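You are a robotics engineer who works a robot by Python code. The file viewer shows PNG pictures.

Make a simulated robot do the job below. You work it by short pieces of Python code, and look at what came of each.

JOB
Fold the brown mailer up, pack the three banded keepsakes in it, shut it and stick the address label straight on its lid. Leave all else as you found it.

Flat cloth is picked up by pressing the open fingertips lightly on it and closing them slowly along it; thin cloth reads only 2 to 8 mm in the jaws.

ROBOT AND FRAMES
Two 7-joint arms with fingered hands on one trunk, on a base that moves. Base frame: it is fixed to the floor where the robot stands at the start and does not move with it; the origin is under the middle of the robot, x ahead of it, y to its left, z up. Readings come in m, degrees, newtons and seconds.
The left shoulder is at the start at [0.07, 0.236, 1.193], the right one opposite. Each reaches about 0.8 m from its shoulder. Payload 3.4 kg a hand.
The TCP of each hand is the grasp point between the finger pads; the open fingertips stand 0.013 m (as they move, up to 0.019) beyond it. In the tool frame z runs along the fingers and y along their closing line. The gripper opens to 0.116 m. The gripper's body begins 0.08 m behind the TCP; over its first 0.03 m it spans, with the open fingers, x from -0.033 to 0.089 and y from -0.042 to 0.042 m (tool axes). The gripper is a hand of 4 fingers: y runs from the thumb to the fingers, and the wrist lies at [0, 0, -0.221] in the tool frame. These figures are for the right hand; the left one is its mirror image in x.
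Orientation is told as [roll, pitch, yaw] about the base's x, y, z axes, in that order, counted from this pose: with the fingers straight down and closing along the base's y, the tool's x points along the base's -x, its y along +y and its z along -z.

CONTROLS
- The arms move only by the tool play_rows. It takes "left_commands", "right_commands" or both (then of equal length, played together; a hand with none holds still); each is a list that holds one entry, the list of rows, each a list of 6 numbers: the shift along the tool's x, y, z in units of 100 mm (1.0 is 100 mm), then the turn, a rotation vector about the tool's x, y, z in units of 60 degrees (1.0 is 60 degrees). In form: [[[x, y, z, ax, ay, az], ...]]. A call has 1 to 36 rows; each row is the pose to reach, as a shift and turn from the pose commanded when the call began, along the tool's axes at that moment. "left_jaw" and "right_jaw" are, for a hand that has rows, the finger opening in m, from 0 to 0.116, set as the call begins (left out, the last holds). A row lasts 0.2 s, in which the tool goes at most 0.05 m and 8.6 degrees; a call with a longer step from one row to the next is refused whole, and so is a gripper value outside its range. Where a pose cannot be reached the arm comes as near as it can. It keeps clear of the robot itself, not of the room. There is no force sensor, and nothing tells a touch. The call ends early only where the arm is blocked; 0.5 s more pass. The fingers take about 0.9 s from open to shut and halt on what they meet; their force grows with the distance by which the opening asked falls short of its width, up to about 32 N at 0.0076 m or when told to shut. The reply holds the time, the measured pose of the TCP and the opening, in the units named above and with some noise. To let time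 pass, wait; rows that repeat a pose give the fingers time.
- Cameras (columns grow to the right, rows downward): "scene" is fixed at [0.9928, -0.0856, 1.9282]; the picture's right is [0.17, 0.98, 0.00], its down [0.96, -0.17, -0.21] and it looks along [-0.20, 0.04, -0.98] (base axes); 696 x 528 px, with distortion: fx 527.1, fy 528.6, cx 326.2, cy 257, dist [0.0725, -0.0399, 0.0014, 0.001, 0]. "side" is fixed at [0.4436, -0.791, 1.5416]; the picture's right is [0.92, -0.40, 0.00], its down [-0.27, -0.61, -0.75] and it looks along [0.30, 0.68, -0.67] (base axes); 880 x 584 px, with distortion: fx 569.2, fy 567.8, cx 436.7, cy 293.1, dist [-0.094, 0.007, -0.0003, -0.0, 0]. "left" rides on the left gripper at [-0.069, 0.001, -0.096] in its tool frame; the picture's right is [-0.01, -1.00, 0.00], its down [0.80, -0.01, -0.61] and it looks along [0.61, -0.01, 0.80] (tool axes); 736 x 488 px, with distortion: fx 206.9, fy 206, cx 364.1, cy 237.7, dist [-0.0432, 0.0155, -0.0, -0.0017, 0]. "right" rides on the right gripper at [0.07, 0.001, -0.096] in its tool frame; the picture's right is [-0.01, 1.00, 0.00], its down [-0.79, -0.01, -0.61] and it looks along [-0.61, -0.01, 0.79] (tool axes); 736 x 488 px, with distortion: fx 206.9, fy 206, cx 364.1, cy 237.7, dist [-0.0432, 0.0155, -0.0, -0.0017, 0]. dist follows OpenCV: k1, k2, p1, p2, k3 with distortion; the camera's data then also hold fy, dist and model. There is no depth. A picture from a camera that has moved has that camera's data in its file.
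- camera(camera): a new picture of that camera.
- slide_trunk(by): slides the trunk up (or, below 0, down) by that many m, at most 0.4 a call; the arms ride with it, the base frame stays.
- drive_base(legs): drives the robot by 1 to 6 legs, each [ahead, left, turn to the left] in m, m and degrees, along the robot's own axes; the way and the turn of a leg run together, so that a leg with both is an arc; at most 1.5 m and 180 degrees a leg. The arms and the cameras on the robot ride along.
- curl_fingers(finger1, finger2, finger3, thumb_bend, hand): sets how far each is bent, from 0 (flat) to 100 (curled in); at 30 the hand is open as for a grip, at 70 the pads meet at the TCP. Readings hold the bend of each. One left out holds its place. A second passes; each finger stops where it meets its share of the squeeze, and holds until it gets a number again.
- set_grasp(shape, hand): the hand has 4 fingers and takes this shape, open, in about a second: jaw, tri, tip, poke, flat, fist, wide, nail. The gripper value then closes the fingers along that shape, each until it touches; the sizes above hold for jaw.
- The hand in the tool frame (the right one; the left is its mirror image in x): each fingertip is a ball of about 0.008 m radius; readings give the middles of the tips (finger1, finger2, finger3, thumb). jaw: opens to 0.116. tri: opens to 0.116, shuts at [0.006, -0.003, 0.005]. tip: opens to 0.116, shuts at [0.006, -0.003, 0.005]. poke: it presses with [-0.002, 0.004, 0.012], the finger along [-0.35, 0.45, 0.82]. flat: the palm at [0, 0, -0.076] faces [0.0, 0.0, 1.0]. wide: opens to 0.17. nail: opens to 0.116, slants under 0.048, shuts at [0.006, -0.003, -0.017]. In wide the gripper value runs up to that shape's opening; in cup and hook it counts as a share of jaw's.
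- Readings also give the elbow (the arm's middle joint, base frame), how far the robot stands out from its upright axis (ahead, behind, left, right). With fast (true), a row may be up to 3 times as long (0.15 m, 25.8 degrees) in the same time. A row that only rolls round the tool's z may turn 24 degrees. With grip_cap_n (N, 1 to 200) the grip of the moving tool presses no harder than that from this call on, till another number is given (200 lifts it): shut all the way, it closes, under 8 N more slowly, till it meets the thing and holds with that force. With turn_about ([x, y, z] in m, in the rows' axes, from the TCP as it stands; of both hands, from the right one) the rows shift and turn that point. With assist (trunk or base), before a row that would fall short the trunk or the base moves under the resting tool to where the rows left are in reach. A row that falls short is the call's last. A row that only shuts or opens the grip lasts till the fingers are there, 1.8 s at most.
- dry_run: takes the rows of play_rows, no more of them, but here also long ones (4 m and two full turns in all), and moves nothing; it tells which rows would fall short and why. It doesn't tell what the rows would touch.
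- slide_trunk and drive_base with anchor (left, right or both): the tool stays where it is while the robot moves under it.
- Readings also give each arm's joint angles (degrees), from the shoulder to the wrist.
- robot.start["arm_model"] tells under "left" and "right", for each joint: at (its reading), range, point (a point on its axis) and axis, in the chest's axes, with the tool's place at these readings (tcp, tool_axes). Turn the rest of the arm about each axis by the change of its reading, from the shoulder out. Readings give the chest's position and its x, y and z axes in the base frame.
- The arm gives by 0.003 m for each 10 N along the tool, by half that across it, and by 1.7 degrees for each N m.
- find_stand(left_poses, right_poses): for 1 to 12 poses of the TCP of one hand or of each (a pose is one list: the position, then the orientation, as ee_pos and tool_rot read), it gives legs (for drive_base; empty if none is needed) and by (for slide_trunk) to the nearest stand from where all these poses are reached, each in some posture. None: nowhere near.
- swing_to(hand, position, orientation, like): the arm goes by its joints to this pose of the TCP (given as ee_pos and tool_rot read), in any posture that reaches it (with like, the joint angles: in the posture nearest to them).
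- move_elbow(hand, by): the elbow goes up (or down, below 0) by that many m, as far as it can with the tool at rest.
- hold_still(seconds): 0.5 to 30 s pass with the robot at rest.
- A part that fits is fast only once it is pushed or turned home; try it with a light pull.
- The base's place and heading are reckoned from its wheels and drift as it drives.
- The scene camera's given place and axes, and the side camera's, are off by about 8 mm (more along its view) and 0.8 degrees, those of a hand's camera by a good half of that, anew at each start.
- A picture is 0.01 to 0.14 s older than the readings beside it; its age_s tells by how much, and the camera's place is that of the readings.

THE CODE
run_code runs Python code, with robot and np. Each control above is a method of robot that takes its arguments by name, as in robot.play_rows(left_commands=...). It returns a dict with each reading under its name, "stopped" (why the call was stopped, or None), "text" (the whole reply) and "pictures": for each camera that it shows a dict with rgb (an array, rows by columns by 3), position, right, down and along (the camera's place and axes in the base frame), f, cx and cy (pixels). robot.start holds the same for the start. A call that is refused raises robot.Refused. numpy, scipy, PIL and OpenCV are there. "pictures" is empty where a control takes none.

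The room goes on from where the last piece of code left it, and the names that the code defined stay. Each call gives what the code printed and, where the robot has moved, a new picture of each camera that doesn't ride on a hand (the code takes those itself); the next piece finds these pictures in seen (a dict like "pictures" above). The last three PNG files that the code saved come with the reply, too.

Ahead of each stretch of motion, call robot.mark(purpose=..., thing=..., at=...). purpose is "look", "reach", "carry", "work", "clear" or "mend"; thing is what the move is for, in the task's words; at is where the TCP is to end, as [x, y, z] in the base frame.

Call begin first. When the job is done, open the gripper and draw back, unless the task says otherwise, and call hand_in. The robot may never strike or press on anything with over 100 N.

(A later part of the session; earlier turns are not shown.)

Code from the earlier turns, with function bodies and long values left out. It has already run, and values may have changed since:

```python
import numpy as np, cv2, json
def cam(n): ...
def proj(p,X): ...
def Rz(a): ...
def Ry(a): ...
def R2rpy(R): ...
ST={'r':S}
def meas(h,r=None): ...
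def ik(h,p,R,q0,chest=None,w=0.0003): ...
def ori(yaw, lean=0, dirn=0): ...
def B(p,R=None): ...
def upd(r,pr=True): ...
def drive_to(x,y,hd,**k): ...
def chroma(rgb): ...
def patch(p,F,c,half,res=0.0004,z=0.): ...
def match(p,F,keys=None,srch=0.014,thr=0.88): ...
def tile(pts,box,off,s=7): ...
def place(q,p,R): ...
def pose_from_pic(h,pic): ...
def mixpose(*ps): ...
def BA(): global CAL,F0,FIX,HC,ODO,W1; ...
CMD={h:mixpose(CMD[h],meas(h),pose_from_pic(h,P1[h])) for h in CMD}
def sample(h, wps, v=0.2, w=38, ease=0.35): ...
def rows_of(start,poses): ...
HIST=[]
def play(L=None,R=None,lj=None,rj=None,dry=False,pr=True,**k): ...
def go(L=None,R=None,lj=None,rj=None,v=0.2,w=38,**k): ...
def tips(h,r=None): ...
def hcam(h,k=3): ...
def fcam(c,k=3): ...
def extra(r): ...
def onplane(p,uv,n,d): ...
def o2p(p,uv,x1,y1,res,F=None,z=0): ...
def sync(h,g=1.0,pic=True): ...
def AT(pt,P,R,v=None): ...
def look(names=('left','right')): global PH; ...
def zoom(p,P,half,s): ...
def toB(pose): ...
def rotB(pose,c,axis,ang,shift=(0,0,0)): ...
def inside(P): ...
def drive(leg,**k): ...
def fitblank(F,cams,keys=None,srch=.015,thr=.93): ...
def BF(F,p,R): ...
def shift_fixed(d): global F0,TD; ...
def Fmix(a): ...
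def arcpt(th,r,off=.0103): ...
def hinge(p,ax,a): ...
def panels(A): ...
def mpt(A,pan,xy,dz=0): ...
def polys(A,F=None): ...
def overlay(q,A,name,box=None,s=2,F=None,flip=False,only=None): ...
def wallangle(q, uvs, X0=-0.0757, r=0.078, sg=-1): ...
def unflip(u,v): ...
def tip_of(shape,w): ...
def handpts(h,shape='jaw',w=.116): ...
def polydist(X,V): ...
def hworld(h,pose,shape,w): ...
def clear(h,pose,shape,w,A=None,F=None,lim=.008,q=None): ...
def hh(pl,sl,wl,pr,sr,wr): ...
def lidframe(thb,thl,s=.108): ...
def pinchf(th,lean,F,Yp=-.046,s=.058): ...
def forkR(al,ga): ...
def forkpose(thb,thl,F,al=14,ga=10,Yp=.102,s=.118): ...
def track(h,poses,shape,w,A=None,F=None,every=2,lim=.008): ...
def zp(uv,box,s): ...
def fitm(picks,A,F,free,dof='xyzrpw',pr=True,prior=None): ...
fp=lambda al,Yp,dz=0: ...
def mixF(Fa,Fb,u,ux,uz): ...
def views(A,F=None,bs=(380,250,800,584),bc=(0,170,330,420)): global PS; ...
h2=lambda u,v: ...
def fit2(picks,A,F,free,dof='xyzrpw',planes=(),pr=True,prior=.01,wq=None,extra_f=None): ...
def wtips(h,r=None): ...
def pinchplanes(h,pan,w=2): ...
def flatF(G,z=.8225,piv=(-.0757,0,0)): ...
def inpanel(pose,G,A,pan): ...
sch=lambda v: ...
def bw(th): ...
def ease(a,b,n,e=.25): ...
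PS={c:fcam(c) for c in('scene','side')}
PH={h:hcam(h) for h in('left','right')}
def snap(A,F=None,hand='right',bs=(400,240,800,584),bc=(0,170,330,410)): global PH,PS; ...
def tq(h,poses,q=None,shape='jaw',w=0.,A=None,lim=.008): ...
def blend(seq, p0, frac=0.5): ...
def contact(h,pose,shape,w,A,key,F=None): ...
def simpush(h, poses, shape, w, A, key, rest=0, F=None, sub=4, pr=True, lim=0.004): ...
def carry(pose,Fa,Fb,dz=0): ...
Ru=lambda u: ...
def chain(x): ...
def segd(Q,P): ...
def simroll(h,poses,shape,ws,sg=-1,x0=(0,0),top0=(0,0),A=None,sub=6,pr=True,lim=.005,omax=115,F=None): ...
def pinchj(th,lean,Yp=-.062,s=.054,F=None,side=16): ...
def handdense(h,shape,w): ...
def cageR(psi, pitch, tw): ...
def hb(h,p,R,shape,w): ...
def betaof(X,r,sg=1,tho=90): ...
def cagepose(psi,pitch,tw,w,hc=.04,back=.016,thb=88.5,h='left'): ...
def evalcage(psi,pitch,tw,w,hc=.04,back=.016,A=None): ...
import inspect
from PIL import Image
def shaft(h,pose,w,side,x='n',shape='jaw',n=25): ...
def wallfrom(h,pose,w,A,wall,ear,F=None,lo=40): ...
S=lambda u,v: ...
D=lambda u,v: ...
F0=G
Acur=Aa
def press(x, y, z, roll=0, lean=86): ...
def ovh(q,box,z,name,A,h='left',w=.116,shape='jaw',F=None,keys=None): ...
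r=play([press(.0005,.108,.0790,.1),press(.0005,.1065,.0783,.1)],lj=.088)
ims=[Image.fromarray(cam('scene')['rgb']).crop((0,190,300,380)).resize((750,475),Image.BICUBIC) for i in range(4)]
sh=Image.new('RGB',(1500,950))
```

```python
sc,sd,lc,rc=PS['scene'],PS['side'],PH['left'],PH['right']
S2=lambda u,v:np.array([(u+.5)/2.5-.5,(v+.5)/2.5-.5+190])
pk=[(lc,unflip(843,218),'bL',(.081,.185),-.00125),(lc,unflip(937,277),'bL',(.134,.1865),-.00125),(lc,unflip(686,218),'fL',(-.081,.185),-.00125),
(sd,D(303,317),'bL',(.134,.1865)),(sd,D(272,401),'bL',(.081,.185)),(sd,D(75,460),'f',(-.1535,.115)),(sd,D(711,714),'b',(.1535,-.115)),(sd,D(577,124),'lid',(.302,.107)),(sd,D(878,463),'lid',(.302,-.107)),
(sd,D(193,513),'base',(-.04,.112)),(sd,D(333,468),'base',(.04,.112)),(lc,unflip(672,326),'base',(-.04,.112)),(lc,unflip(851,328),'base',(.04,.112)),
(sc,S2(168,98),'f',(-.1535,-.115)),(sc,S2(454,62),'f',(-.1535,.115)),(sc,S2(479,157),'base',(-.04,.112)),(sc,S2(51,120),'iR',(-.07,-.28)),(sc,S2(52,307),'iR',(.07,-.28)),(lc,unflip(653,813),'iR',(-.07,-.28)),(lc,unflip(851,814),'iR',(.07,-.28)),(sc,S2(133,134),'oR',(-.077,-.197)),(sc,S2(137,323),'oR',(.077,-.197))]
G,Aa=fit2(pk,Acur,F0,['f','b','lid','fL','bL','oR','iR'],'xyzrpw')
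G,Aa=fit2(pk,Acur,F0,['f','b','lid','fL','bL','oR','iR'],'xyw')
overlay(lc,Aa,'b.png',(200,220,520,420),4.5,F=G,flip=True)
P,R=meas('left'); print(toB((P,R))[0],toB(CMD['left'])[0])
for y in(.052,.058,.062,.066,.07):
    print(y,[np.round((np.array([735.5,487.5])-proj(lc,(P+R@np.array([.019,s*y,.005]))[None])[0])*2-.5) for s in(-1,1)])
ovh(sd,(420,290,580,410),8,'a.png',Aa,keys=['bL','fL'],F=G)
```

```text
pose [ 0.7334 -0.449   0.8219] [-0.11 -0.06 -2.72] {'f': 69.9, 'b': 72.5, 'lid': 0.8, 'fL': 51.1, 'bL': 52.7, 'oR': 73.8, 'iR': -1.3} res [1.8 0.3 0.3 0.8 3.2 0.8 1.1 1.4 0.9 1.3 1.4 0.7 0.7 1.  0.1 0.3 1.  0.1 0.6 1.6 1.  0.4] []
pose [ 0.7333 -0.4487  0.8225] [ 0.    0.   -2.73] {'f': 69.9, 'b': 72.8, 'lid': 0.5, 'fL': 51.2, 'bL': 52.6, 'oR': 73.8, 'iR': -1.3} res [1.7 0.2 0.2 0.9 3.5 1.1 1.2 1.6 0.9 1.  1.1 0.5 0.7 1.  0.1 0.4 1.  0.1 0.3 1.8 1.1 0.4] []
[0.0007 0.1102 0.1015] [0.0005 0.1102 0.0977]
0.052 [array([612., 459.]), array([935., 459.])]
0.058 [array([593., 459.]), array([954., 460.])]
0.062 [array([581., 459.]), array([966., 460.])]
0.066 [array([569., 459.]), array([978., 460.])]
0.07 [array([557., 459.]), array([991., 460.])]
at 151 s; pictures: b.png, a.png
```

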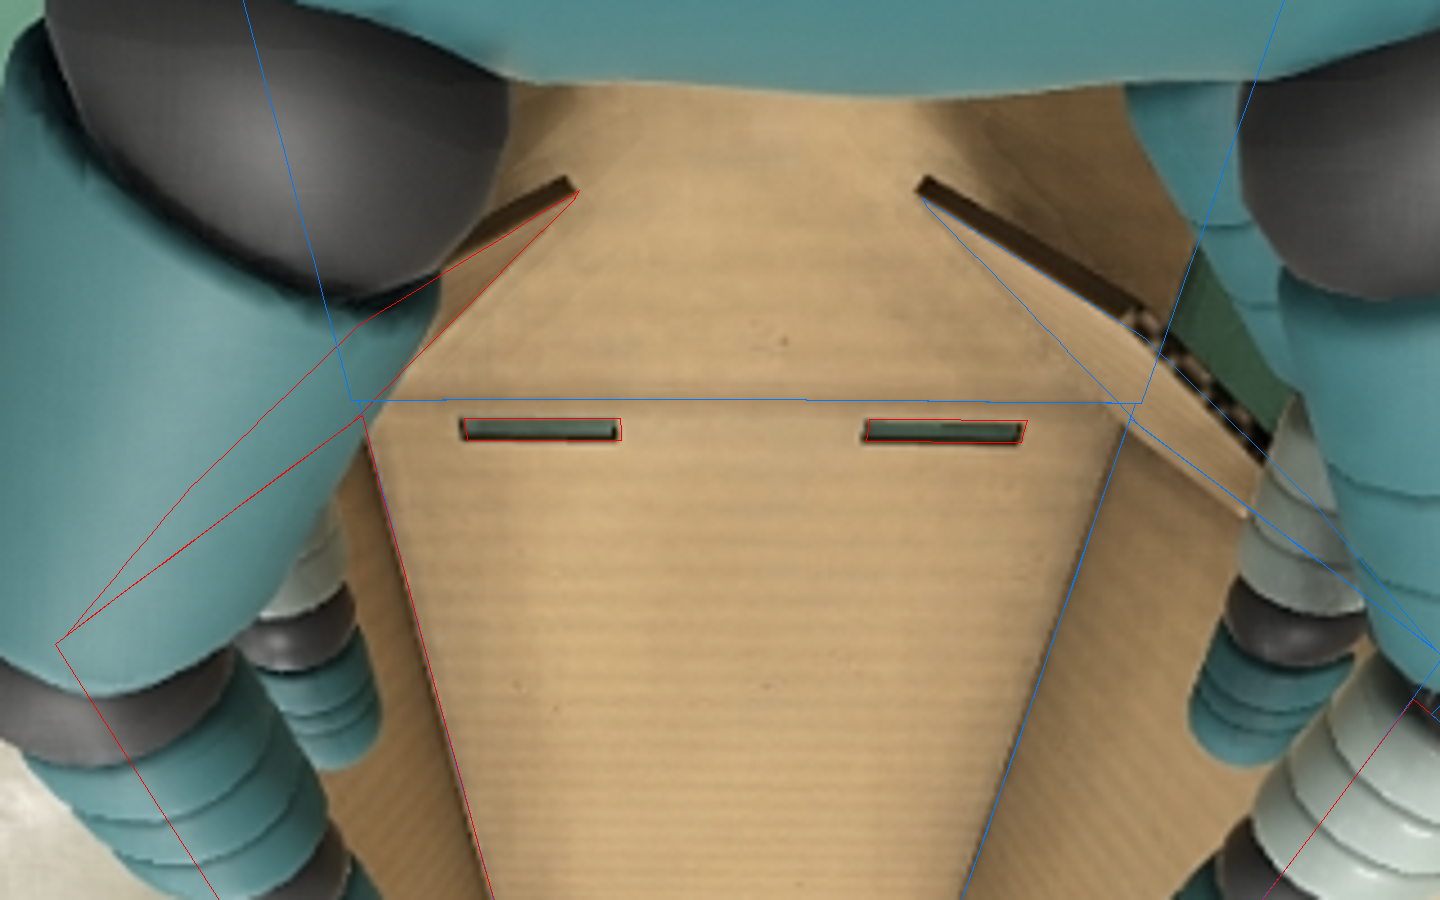

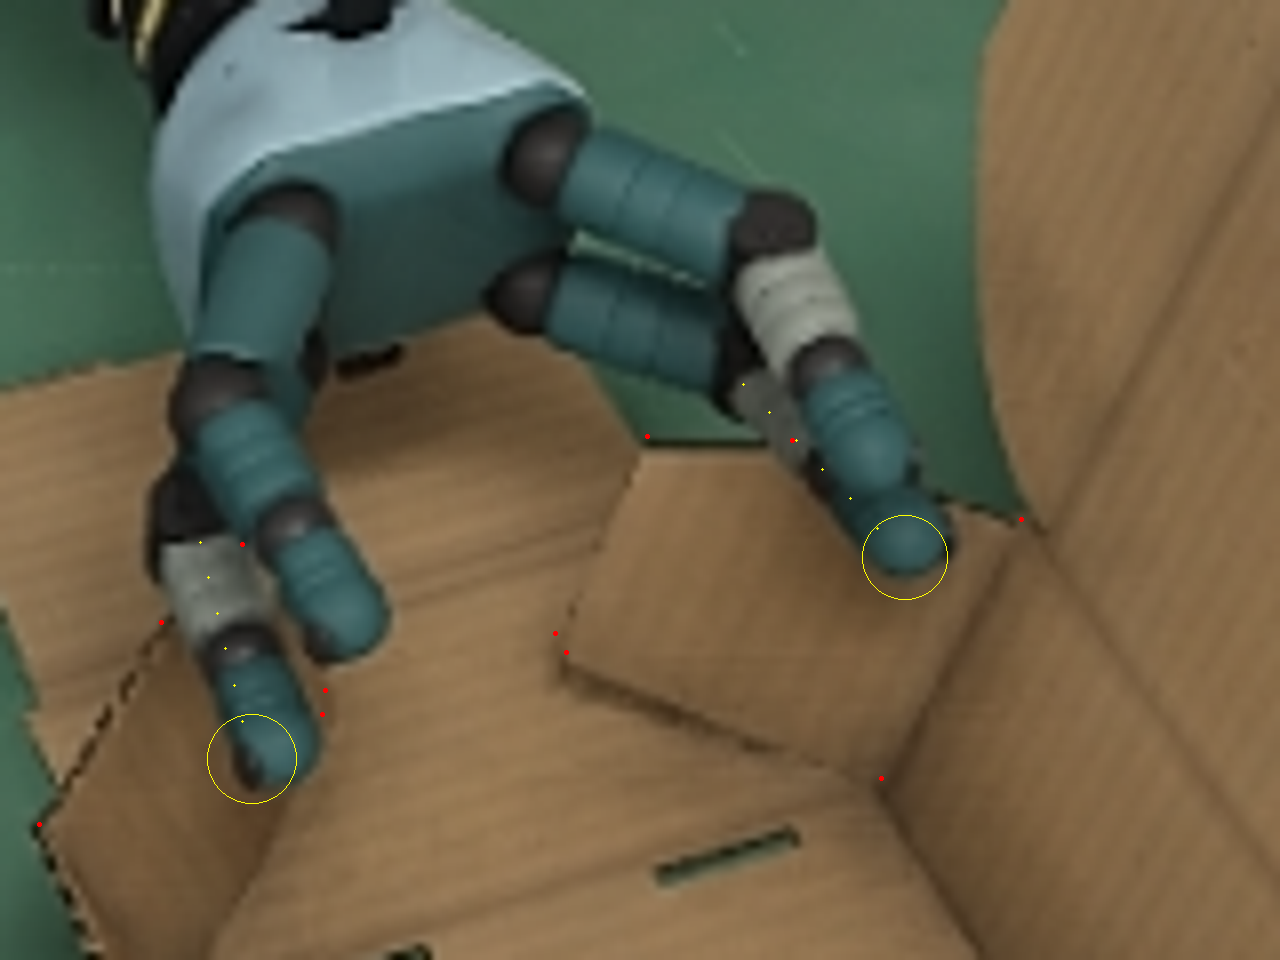

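```python
F0=G; Acur=Aa; Acur.update(fR=78,bR=80)
from scipy.optimize import brentq
CB=np.array([.019,.065,-.028]); CF=np.array([.019,-.065,-.008])
def earpt(th,ph,e,se=.0787,sg=1):
    t,p=np.radians([th,ph]); return np.array([sg*(.0757+se*np.cos(t)-e*np.sin(p)*np.sin(t)),.115+e*np.cos(p),se*np.sin(t)+e*np.sin(p)*np.cos(t)])
def twopt(Pb,yaw,zf,cf=CF,cb=CB):
    Rr=lambda ro:Rz(yaw)@Ry(ro)@ori(270,86,90)
    ro=brentq(lambda ro:Pb[2]+(Rr(ro)@(cf-cb))[2]-zf,-20,20); return AT(cb,Pb,Rr(ro))
p0=toB(CMD['left']); print('now',(p0[0]+p0[1]@CB).round(4),(p0[0]+p0[1]@CF).round(4),earpt(72.8,52.6,.041).round(4))
Pb0=p0[0]+p0[1]@CB; dxy=(Pb0-earpt(72.8,52.6,.041))*[1,1,0]
sq=[]
for th,ph,yw,zf,pre in[(72.8,52.6,0,.087,.003),(73.5,53.5,-.5,.0905,.0022),(76,56,-1.5,.091,.002),(79.5,59.5,-3,.090,.002),(83,63,-4.6,.087,.002),(86,66,-6,.0835,.002),(88,67.5,-6.8,.0815,.002),(88.7,68,-7,.0808,.002)]:
    Pb=earpt(th,ph,.041)-[0,0,pre]+dxy*(88.7-th)/16; p=twopt(Pb,yw,zf); sq.append(p); b=toB(p)
    print(Pb.round(4),(b[0]+b[1]@CF).round(4),clear('left',p,'jaw',.116,{**Acur,'b':th,'bL':ph,'f':68,'fL':53},lim=.005))
print([earpt(68,53,e,.08,-1).round(4) for e in(.015,.02,.03,.046)])
tq('left',[sq[0],sq[-1]])
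```

```text
now [0.0667 0.14   0.0806] [-0.0634  0.1206  0.0794] [0.0679 0.1399 0.0848]
[0.0667 0.14   0.0818] [-0.0632  0.12    0.087 ] ['fL:mid-n -3', 'bL:mid+n -9']
[0.0653 0.1395 0.0826] [-0.0646  0.1207  0.0905] ['fL:mid-n -0', 'bL:mid+n -8']
[0.0608 0.138  0.0826] [-0.0694  0.1214  0.091 ] ['fL:mid-n -1', 'bL:mid+n -7']
[0.0546 0.1359 0.0818] [-0.076   0.1227  0.09  ] ['fL:mid-n -2', 'bL:mid+n -8']
[0.0486 0.1336 0.0806] [-0.0824  0.1242  0.087 ] ['fL:mid-n -3', 'bL:mid+n -8']
[0.0436 0.1317 0.0791] [-0.0877  0.1254  0.0835] ['fL:mid-n -4', 'bL:mid+n -8']
[0.0405 0.1307 0.078 ] [-0.0909  0.1263  0.0815] ['fL:mid-n -5', 'bL:mid+n -8']
[0.0395 0.1304 0.0775] [-0.0919  0.1264  0.0808] ['f:tip-n 4', 'fL:mid-n -5', 'bL:mid+n -8']
[array([-0.0946,  0.124 ,  0.0787]), array([-0.0909,  0.127 ,  0.0802]), array([-0.0835,  0.1331,  0.0831]), array([-0.0716,  0.1427,  0.0879])]
   [ 33.  60. -64.  96. -17.  51. 158.] 0.0 0.0 []
   [ 33.  60. -66.  96. -20.  56. 158.] 0.0 0.0 []
at 151 s; pictures: none, as the robot has not moved
```

```python
robot.mark(purpose='mend',thing='stand the back wall of the brown mailer upright',at=[float(x) for x in sq[-1][0]])
r=play(sq,lj=.116); print(r['left_fingertips'],r['left_bend']); b=toB(meas('left')); print((b[0]+b[1]@CB).round(4),(b[0]+b[1]@CF).round(4))
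Acur.update(f=68,b=88.5,fL=53,bL=68,bR=86)
snap(Acur,F0,'left')
```

```text
left B [-0.0268  0.1081  0.0977] err mm [ 1.1 -1.1  0.8] rot [0.4 0.1 0. ] open 0.116 q [ 33.  60. -66.  97. -20.  55. 158.]
right B [ 0.0001 -0.1557  0.0533] err mm [ 0.2  1.4 -1.7] rot [0.1 0.1 0.2] open 0.0122 q [ 59.  54. -94.  71. -11.  72.  58.]
t 153.2 stopped None
[[-0.0192, 0.0668, 0.0048], [0.0188, 0.0656, 0.0044], [0.0195, -0.0656, 0.0039], [-0.0177, -0.0663, 0.0048]] [29.0, 30.0, 30.0, 25.0]
[0.0406 0.1294 0.0783] [-0.0909  0.1254  0.0819]
at 153 s; pictures: scene, side, b.png, a.png, c.png
```

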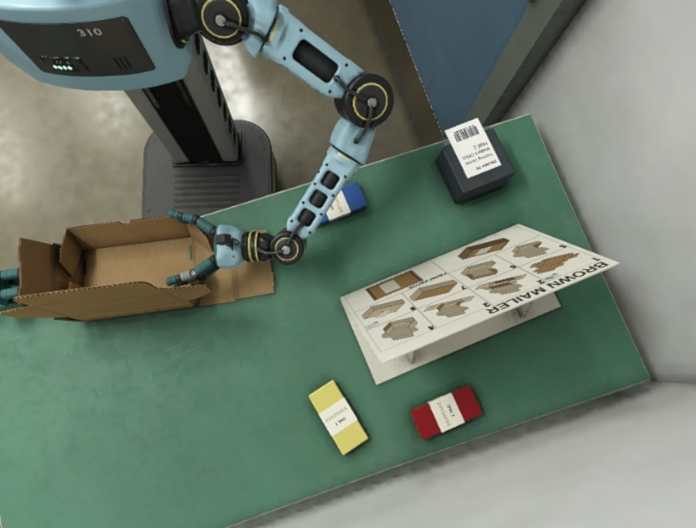

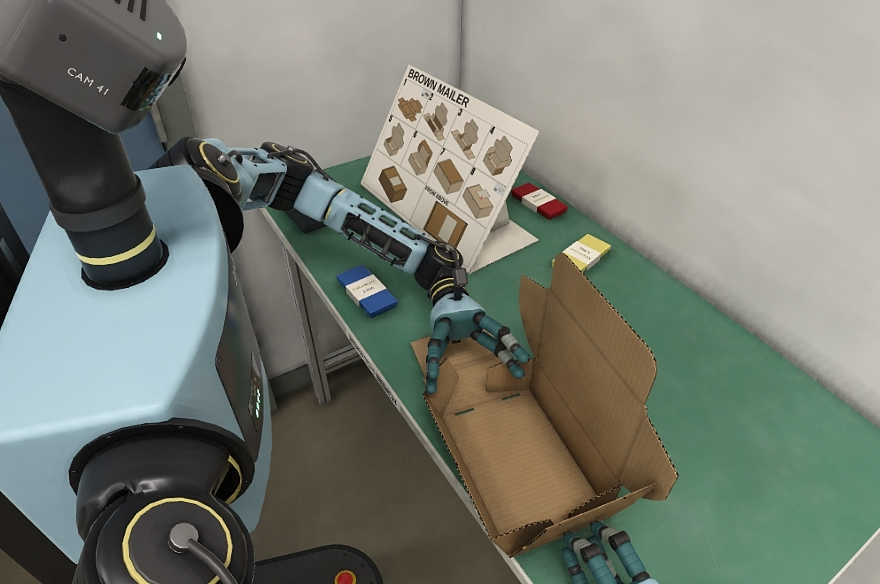

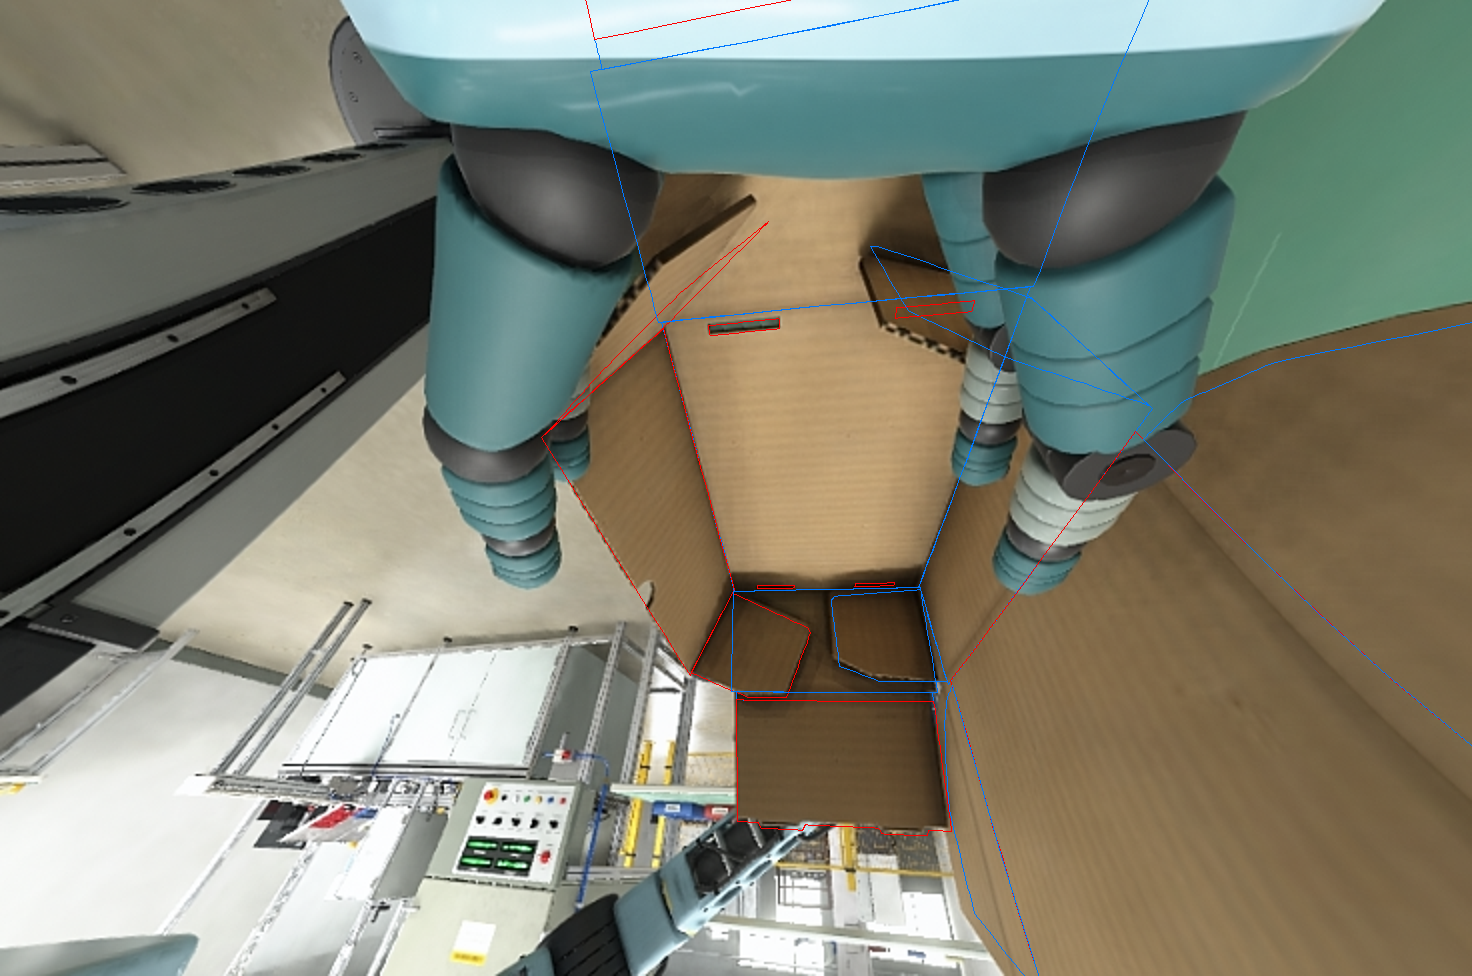

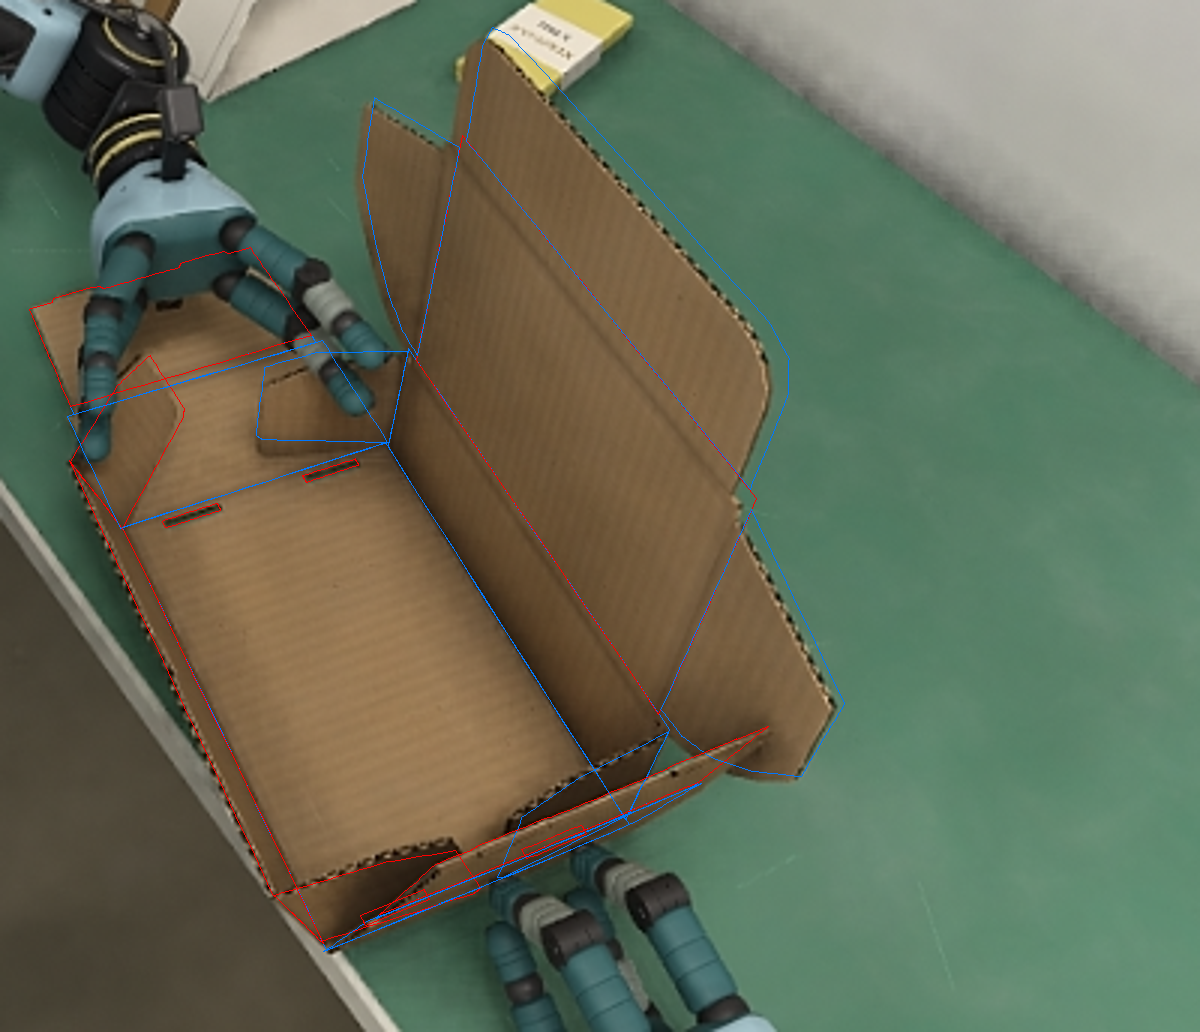

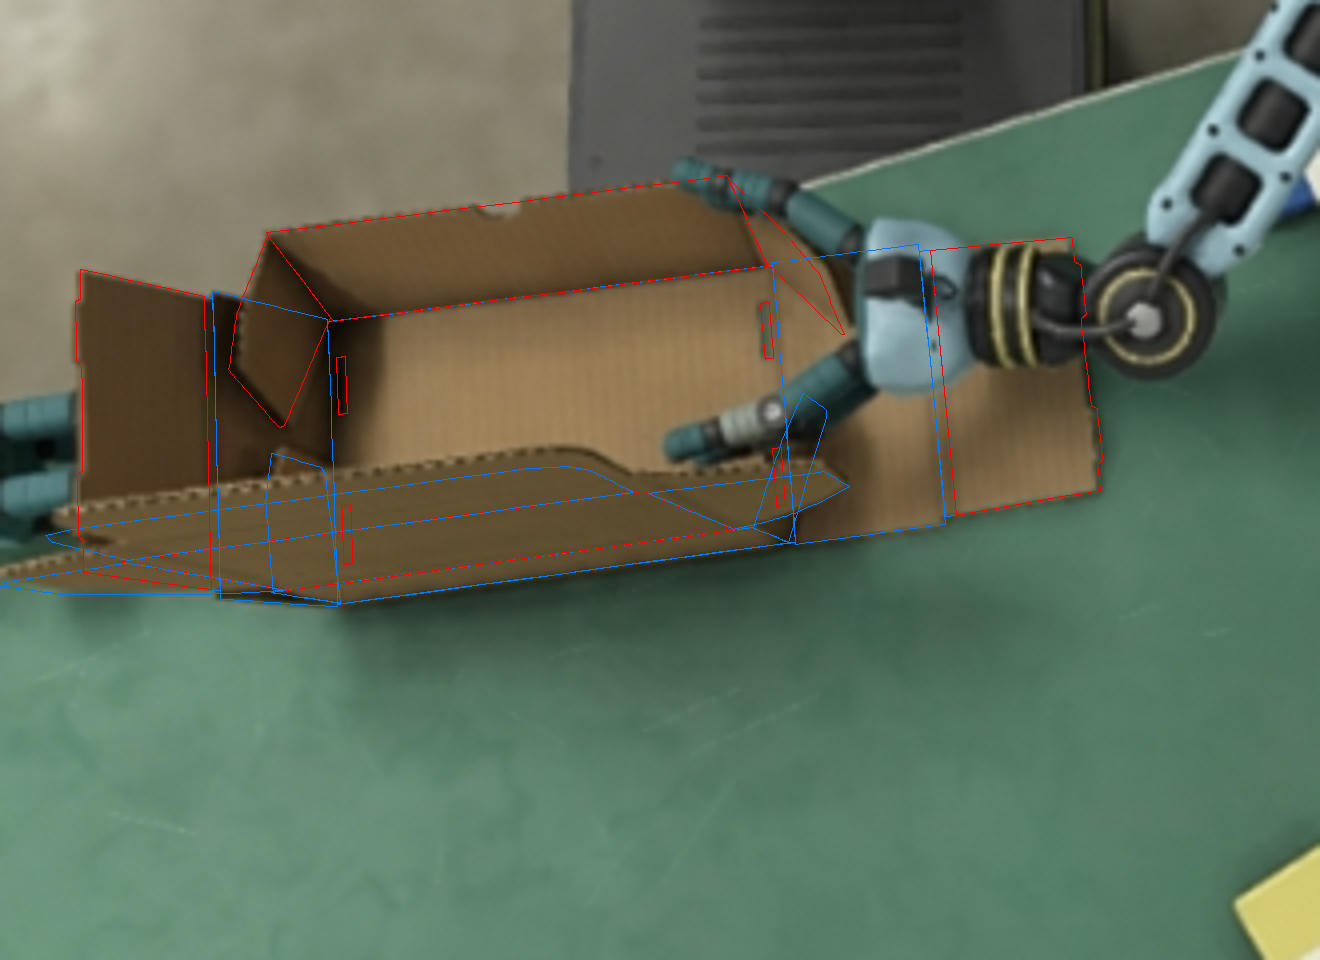

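```python
robot.mark(purpose='work',thing='stand the front wall of the brown mailer upright',at=[float(x) for x in CMD['left'][0]])
r=robot.curl_fingers(finger3=58,hand='left'); ST['r']=r; print(r['stopped'],r['left_fingertips'],r['left_bend']); b=toB(meas('left')); print((b[0]+b[1]@CB).round(4),(b[0]+b[1]@CF).round(4)); print(((wtips('left')-F0[0])@F0[1]).round(4))
Acur.update(f=81,b=90,fL=60,bL=73,fR=83)
snap(Acur,F0,'left')
```

```text
None [[-0.0192, 0.0668, 0.0048], [0.0188, 0.0656, 0.0044], [0.0195, -0.0656, 0.0039], [-0.0177, -0.0663, 0.0048]] [29.0, 30.0, 30.0, 25.0]
[0.0405 0.1296 0.0783] [-0.0909  0.1251  0.0819]
[[ 0.0395  0.0938  0.1137]
 [ 0.0372  0.0974  0.0759]
 [-0.093   0.1134  0.0805]
 [-0.0926  0.1096  0.1175]]
at 154 s; pictures: scene, side, b.png, a.png, c.png
```

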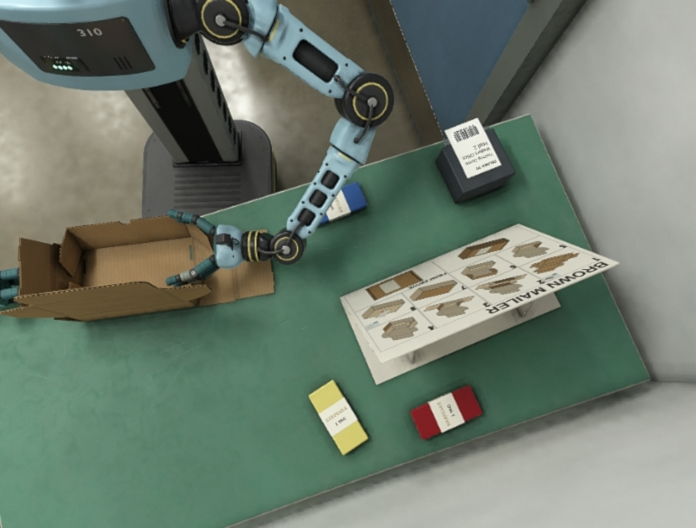

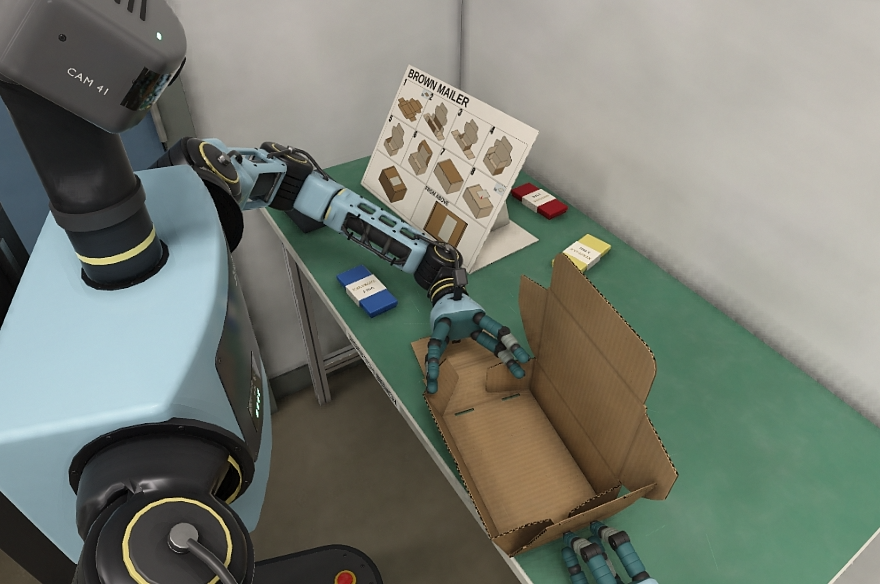

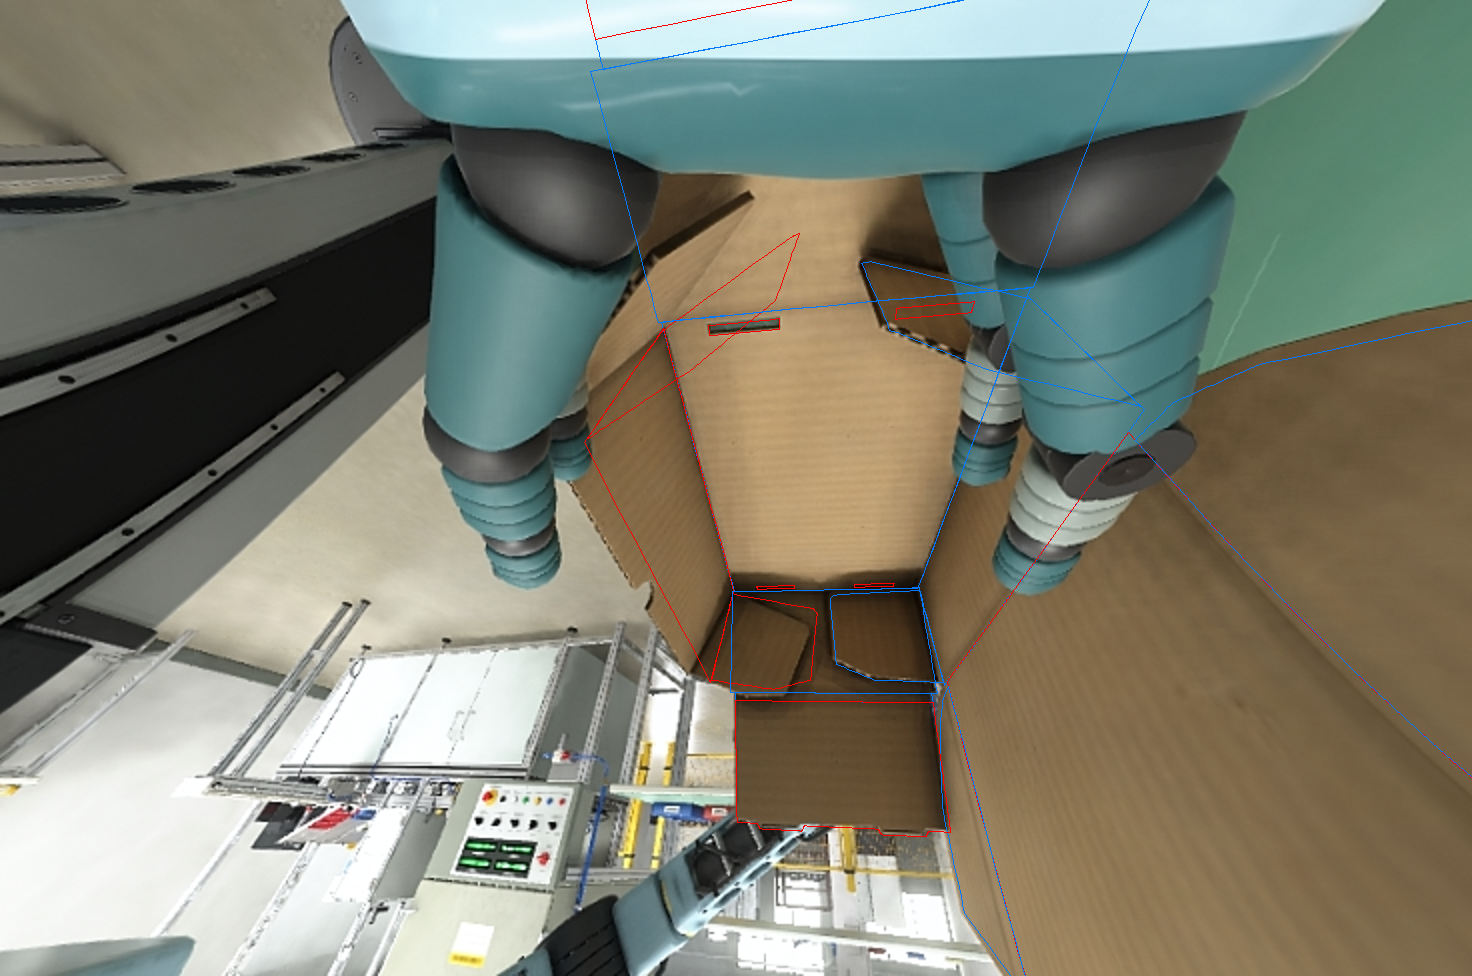

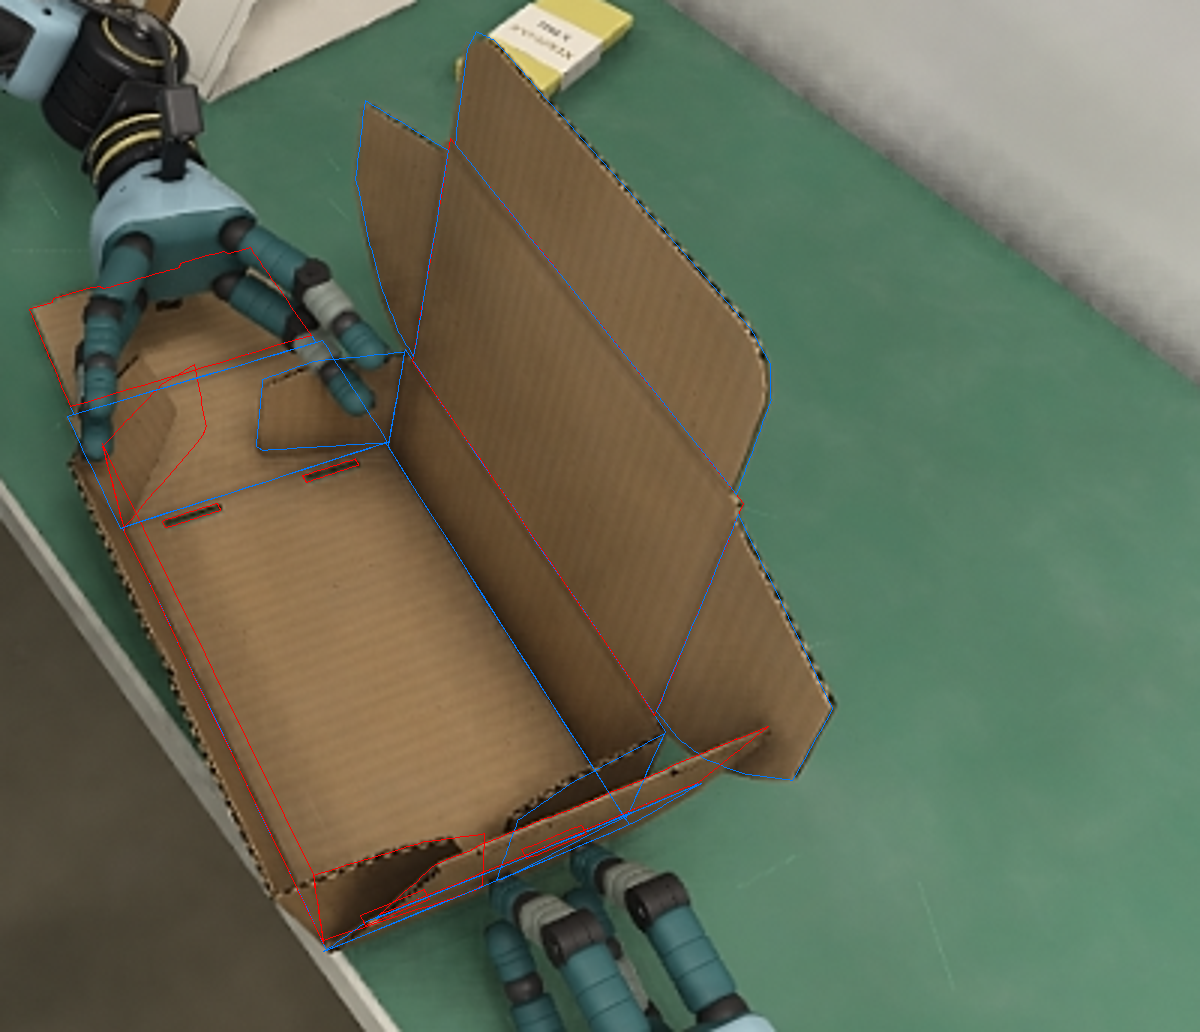

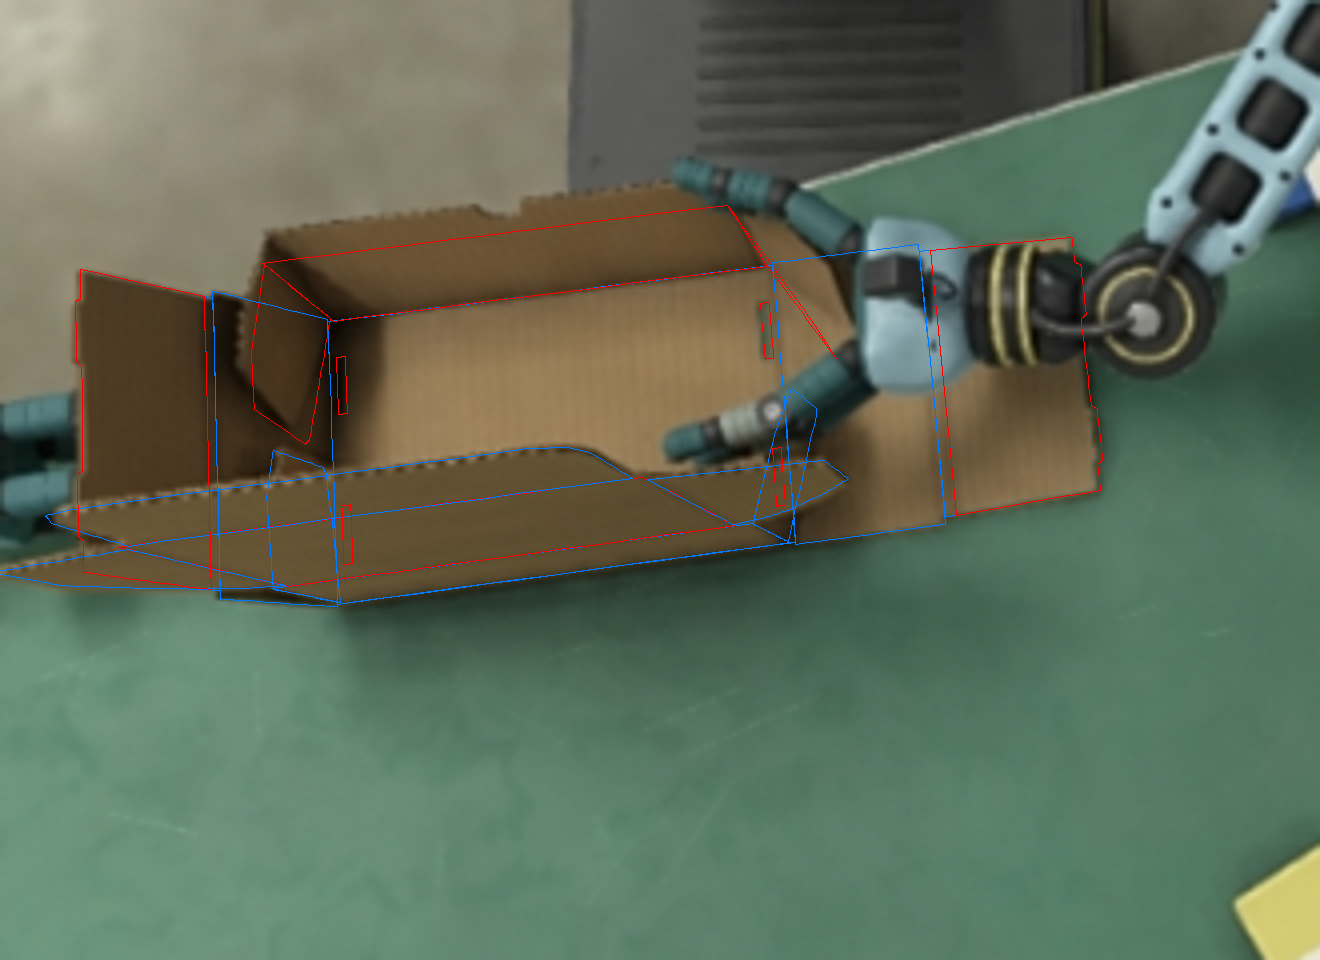

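```python
print(r['text'])
print([ (x[0]['t'],x[0]['left_opening'],x[0]['left_bend']) for x in HIST[-45:]])
print([x[0]['text'][:0] for x in HIST[:1]]); print(robot.start['text'][:1500] if 'text' in robot.start else robot.start.keys())
```

```text
t: 154.2
left_ee_pos: [0.7117, -0.3396, 0.9201]
left_tool_rot: [-26.9, -85.0, -72.7]
left_opening: 0.1176
left_shape: fingers
left_bend: [29.0, 30.0, 30.0, 25.0]
left_fingertips: [[-0.0192, 0.0668, 0.0048], [0.0188, 0.0656, 0.0044], [0.0195, -0.0656, 0.0039], [-0.0177, -0.0663, 0.0048]]
left_joint angles: [33.3, 60.1, -65.8, 97.4, -19.7, 55.1, 157.9]
left_elbow: [0.5378, 0.0575, 1.0651]
right_ee_pos: [0.726, -0.6039, 0.8757]
right_tool_rot: [78.1, 0.1, -2.8]
right_opening: 0.0126
right_shape: jaw
right_bend: [66.0, 66.0, 66.0, 65.0]
right_fingertips: [[0.0197, 0.0139, 0.0046], [-0.0189, 0.0137, 0.0037], [-0.0187, -0.0141, 0.0045], [0.0188, -0.0139, 0.0038]]
right_joint angles: [58.9, 54.3, -94.4, 70.9, -11.1, 71.4, 58.1]
right_elbow: [0.4648, -0.8423, 1.0948]
trunk travel left (down, up): [-0.7, 0.24]
robot x, y, heading: [0.3007, -0.3727, -8.6]
stands out: [0.523, 0.263, 0.531, 0.504]
chest position: [0.3067, -0.373, 1.1921]
chest axes: [[0.989, -0.1479, -0.0019], [0.1479, 0.989, 0.0002], [0.0019, -0.0005, 1.0]]
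[(8.4, 0.0206, [64.0, 64.0, 64.0, 63.0]), (11.2, 0.0199, [64.0, 64.0, 64.0, 63.0]), (13.3, 0.0202, [63.0, 64.0, 64.0, 63.0]), (17.3, 0.116, [30.0, 30.0, 30.0, 29.0]), (20.1, 0.17, [0.0, 0.0, 0.0, 0.0]), (23.2, 0.1697, [0.0, 0.0, 0.0, 1.0]), (25.9, 0.1698, [0.0, 0.0, 0.0, 0.0]), (31.5, 0.1699, [0.0, 0.0, 0.0, 0.0]), (34.4, 0.1699, [0.0, 0.0, 0.0, 0.0]), (40.0, 0.1688, [0.0, 0.0, 0.0, 0.0]), (42.3, 0.17, [0.0, 0.0, 0.0, 0.0]), (45.1, 0.17, [0.0, 0.0, 0.0, 0.0]), (47.3, 0.17, [0.0, 0.0, 0.0, 0.0]), (51.9, 0.1151, [31.0, 31.0, 30.0, 25.0]), (54.2, 0.1147, [30.0, 30.0, 30.0, 31.0]), (55.9, 0.1157, [30.0, 30.0, 30.0, 28.0]), (60.4, 0.036, [58.0, 58.0, 58.0, 57.0]), (64.7, 0.036, [58.0, 58.0, 58.0, 57.0]), (65.9, 0.0049, [69.0, 66.0, 68.0, 69.0]), (69.9, 0.0007, [71.0, 71.0, 71.0, 72.0]), (72.8, 0.0007, [71.0, 70.0, 72.0, 73.0]), (75.1, 0.0015, [72.0, 70.0, 72.0, 69.0]), (78.6, 0.0007, [71.0, 70.0, 72.0, 73.0]), (84.8, 0.0005, [72.0, 71.0, 72.0, 72.0]), (90.0, 0.0, [73.0, 72.0, 70.0, 70.0]), (93.0, 0.0002, [73.0, 71.0, 71.0, 71.0]), (96.1, 0.0001, [72.0, 71.0, 71.0, 71.0]), (97.1, 0.0001, [72.0, 71.0, 71.0, 71.0]), (101.0, 0.079, [43.0, 43.0, 42.0, 43.0]), (103.8, 0.0632, [51.0, 51.0, 50.0, 46.0]), (107.6, 0.0776, [44.0, 45.0, 43.0, 43.0]), (111.5, 0.0794, [42.0, 43.0, 42.0, 43.0]), (116.2, 0.0807, [42.0, 43.0, 42.0, 42.0]), (118.3, 0.0786, [42.0, 42.0, 42.0, 43.0]), (120.3, 0.0781, [43.0, 43.0, 42.0, 43.0]), (122.3, 0.0814, [43.0, 42.0, 42.0, 41.0]), (128.5, 0.0121, [66.0, 66.0, 66.0, 66.0]), (133.8, 0.0117, [66.0, 66.0, 66.0, 66.0]), (136.9, 0.1159, [30.0, 30.0, 30.0, 27.0]), (139.0, 0.1159, [30.0, 30.0, 30.0, 27.0]), (141.4, 0.1158, [30.0, 30.0, 30.0, 27.0]), (145.8, 0.1159, [30.0, 30.0, 30.0, 27.0]), (149.4, 0.1157, [30.0, 29.0, 30.0, 27.0]), (150.5, 0.0824, [46.0, 45.0, 45.0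, 40.0]), (153.2, 0.116, [29.0, 30.0, 30.0, 25.0])]
['']
t: 0.0
left_ee_pos: [0.4848, 0.1531, 1.1109]
left_tool_rot: [0.0, 0.1, 0.0]
left_opening: 0.1161
left_shape: jaw
left_bend: [30.0, 30.0, 30.0, 30.0]
left_fingertips: [[-0.0188, 0.0659, 0.0048], [0.0184, 0.0663, 0.0055], [0.0194, -0.0662, 0.0046], [-0.019, -0.0656, 0.0052]]
left_joint angles: [89.6, 34.6, -64.5, 92.1, -89.4, 115.2, -32.4]
left_elbow: [0.311, 0.3684, 1.2033]
right_ee_pos: [0.4653, -0.1853, 1.0753]
right_tool_rot: [0.0, 0.1, 0.0]
right_opening: 0.1159
right_shape: jaw
right_bend: [30.0, 30.0, 30.0, 30.0]
right_fingertips: [[0.0196, 0.0655, 0.0047], [-0.019, 0.0663, 0.0055], [-0.0194, -0.0657, 0.0046], [0.0187, -0.0663, 0.0051]]
right_joint angles: [79.8, 42.1, -58.8, 102.2, -92.8, 115.2, 147.4]
right_elbow: [0.2905, -0.4023, 1.1719]
trunk travel left (down, up): [-0.7, 0.24]
robot x, y, heading: [0.0002, 0.0018, -0.1]
stands out: [0.58, 0.263, 0.445, 0.477]
chest position: [0.0034, -0.0008, 1.1944]
chest axes: [[1.0, 0.0, -0.0031], [0.0, 1.0, 0.0001], [0.0031, -0.0001, 1.0]]
at 154 s; pictures: none, as the robot has not moved
```

```python
r=robot.curl_fingers(finger2=33,finger3=56,hand='left'); ST['r']=r; print(r['stopped'],r['left_fingertips'],r['left_bend']); b=toB(meas('left')); print((b[0]+b[1]@CB).round(4),(b[0]+b[1]@CF).round(4)); print(((wtips('left')-F0[0])@F0[1]).round(4))
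snap(Acur,F0,'left')
```

```text
None [[-0.0192, 0.0668, 0.0048], [0.0188, 0.0644, 0.0022], [0.0192, -0.0601, 0.0045], [-0.0177, -0.0663, 0.0048]] [29.0, 31.0, 34.0, 25.0]
[0.0401 0.1293 0.0785] [-0.0913  0.1249  0.082 ]
[[ 0.0391  0.0936  0.114 ]
 [ 0.0359  0.0995  0.0765]
 [-0.0879  0.1119  0.0806]
 [-0.0931  0.1094  0.1176]]
at 155 s; pictures: scene, side, b.png, a.png, c.png
```

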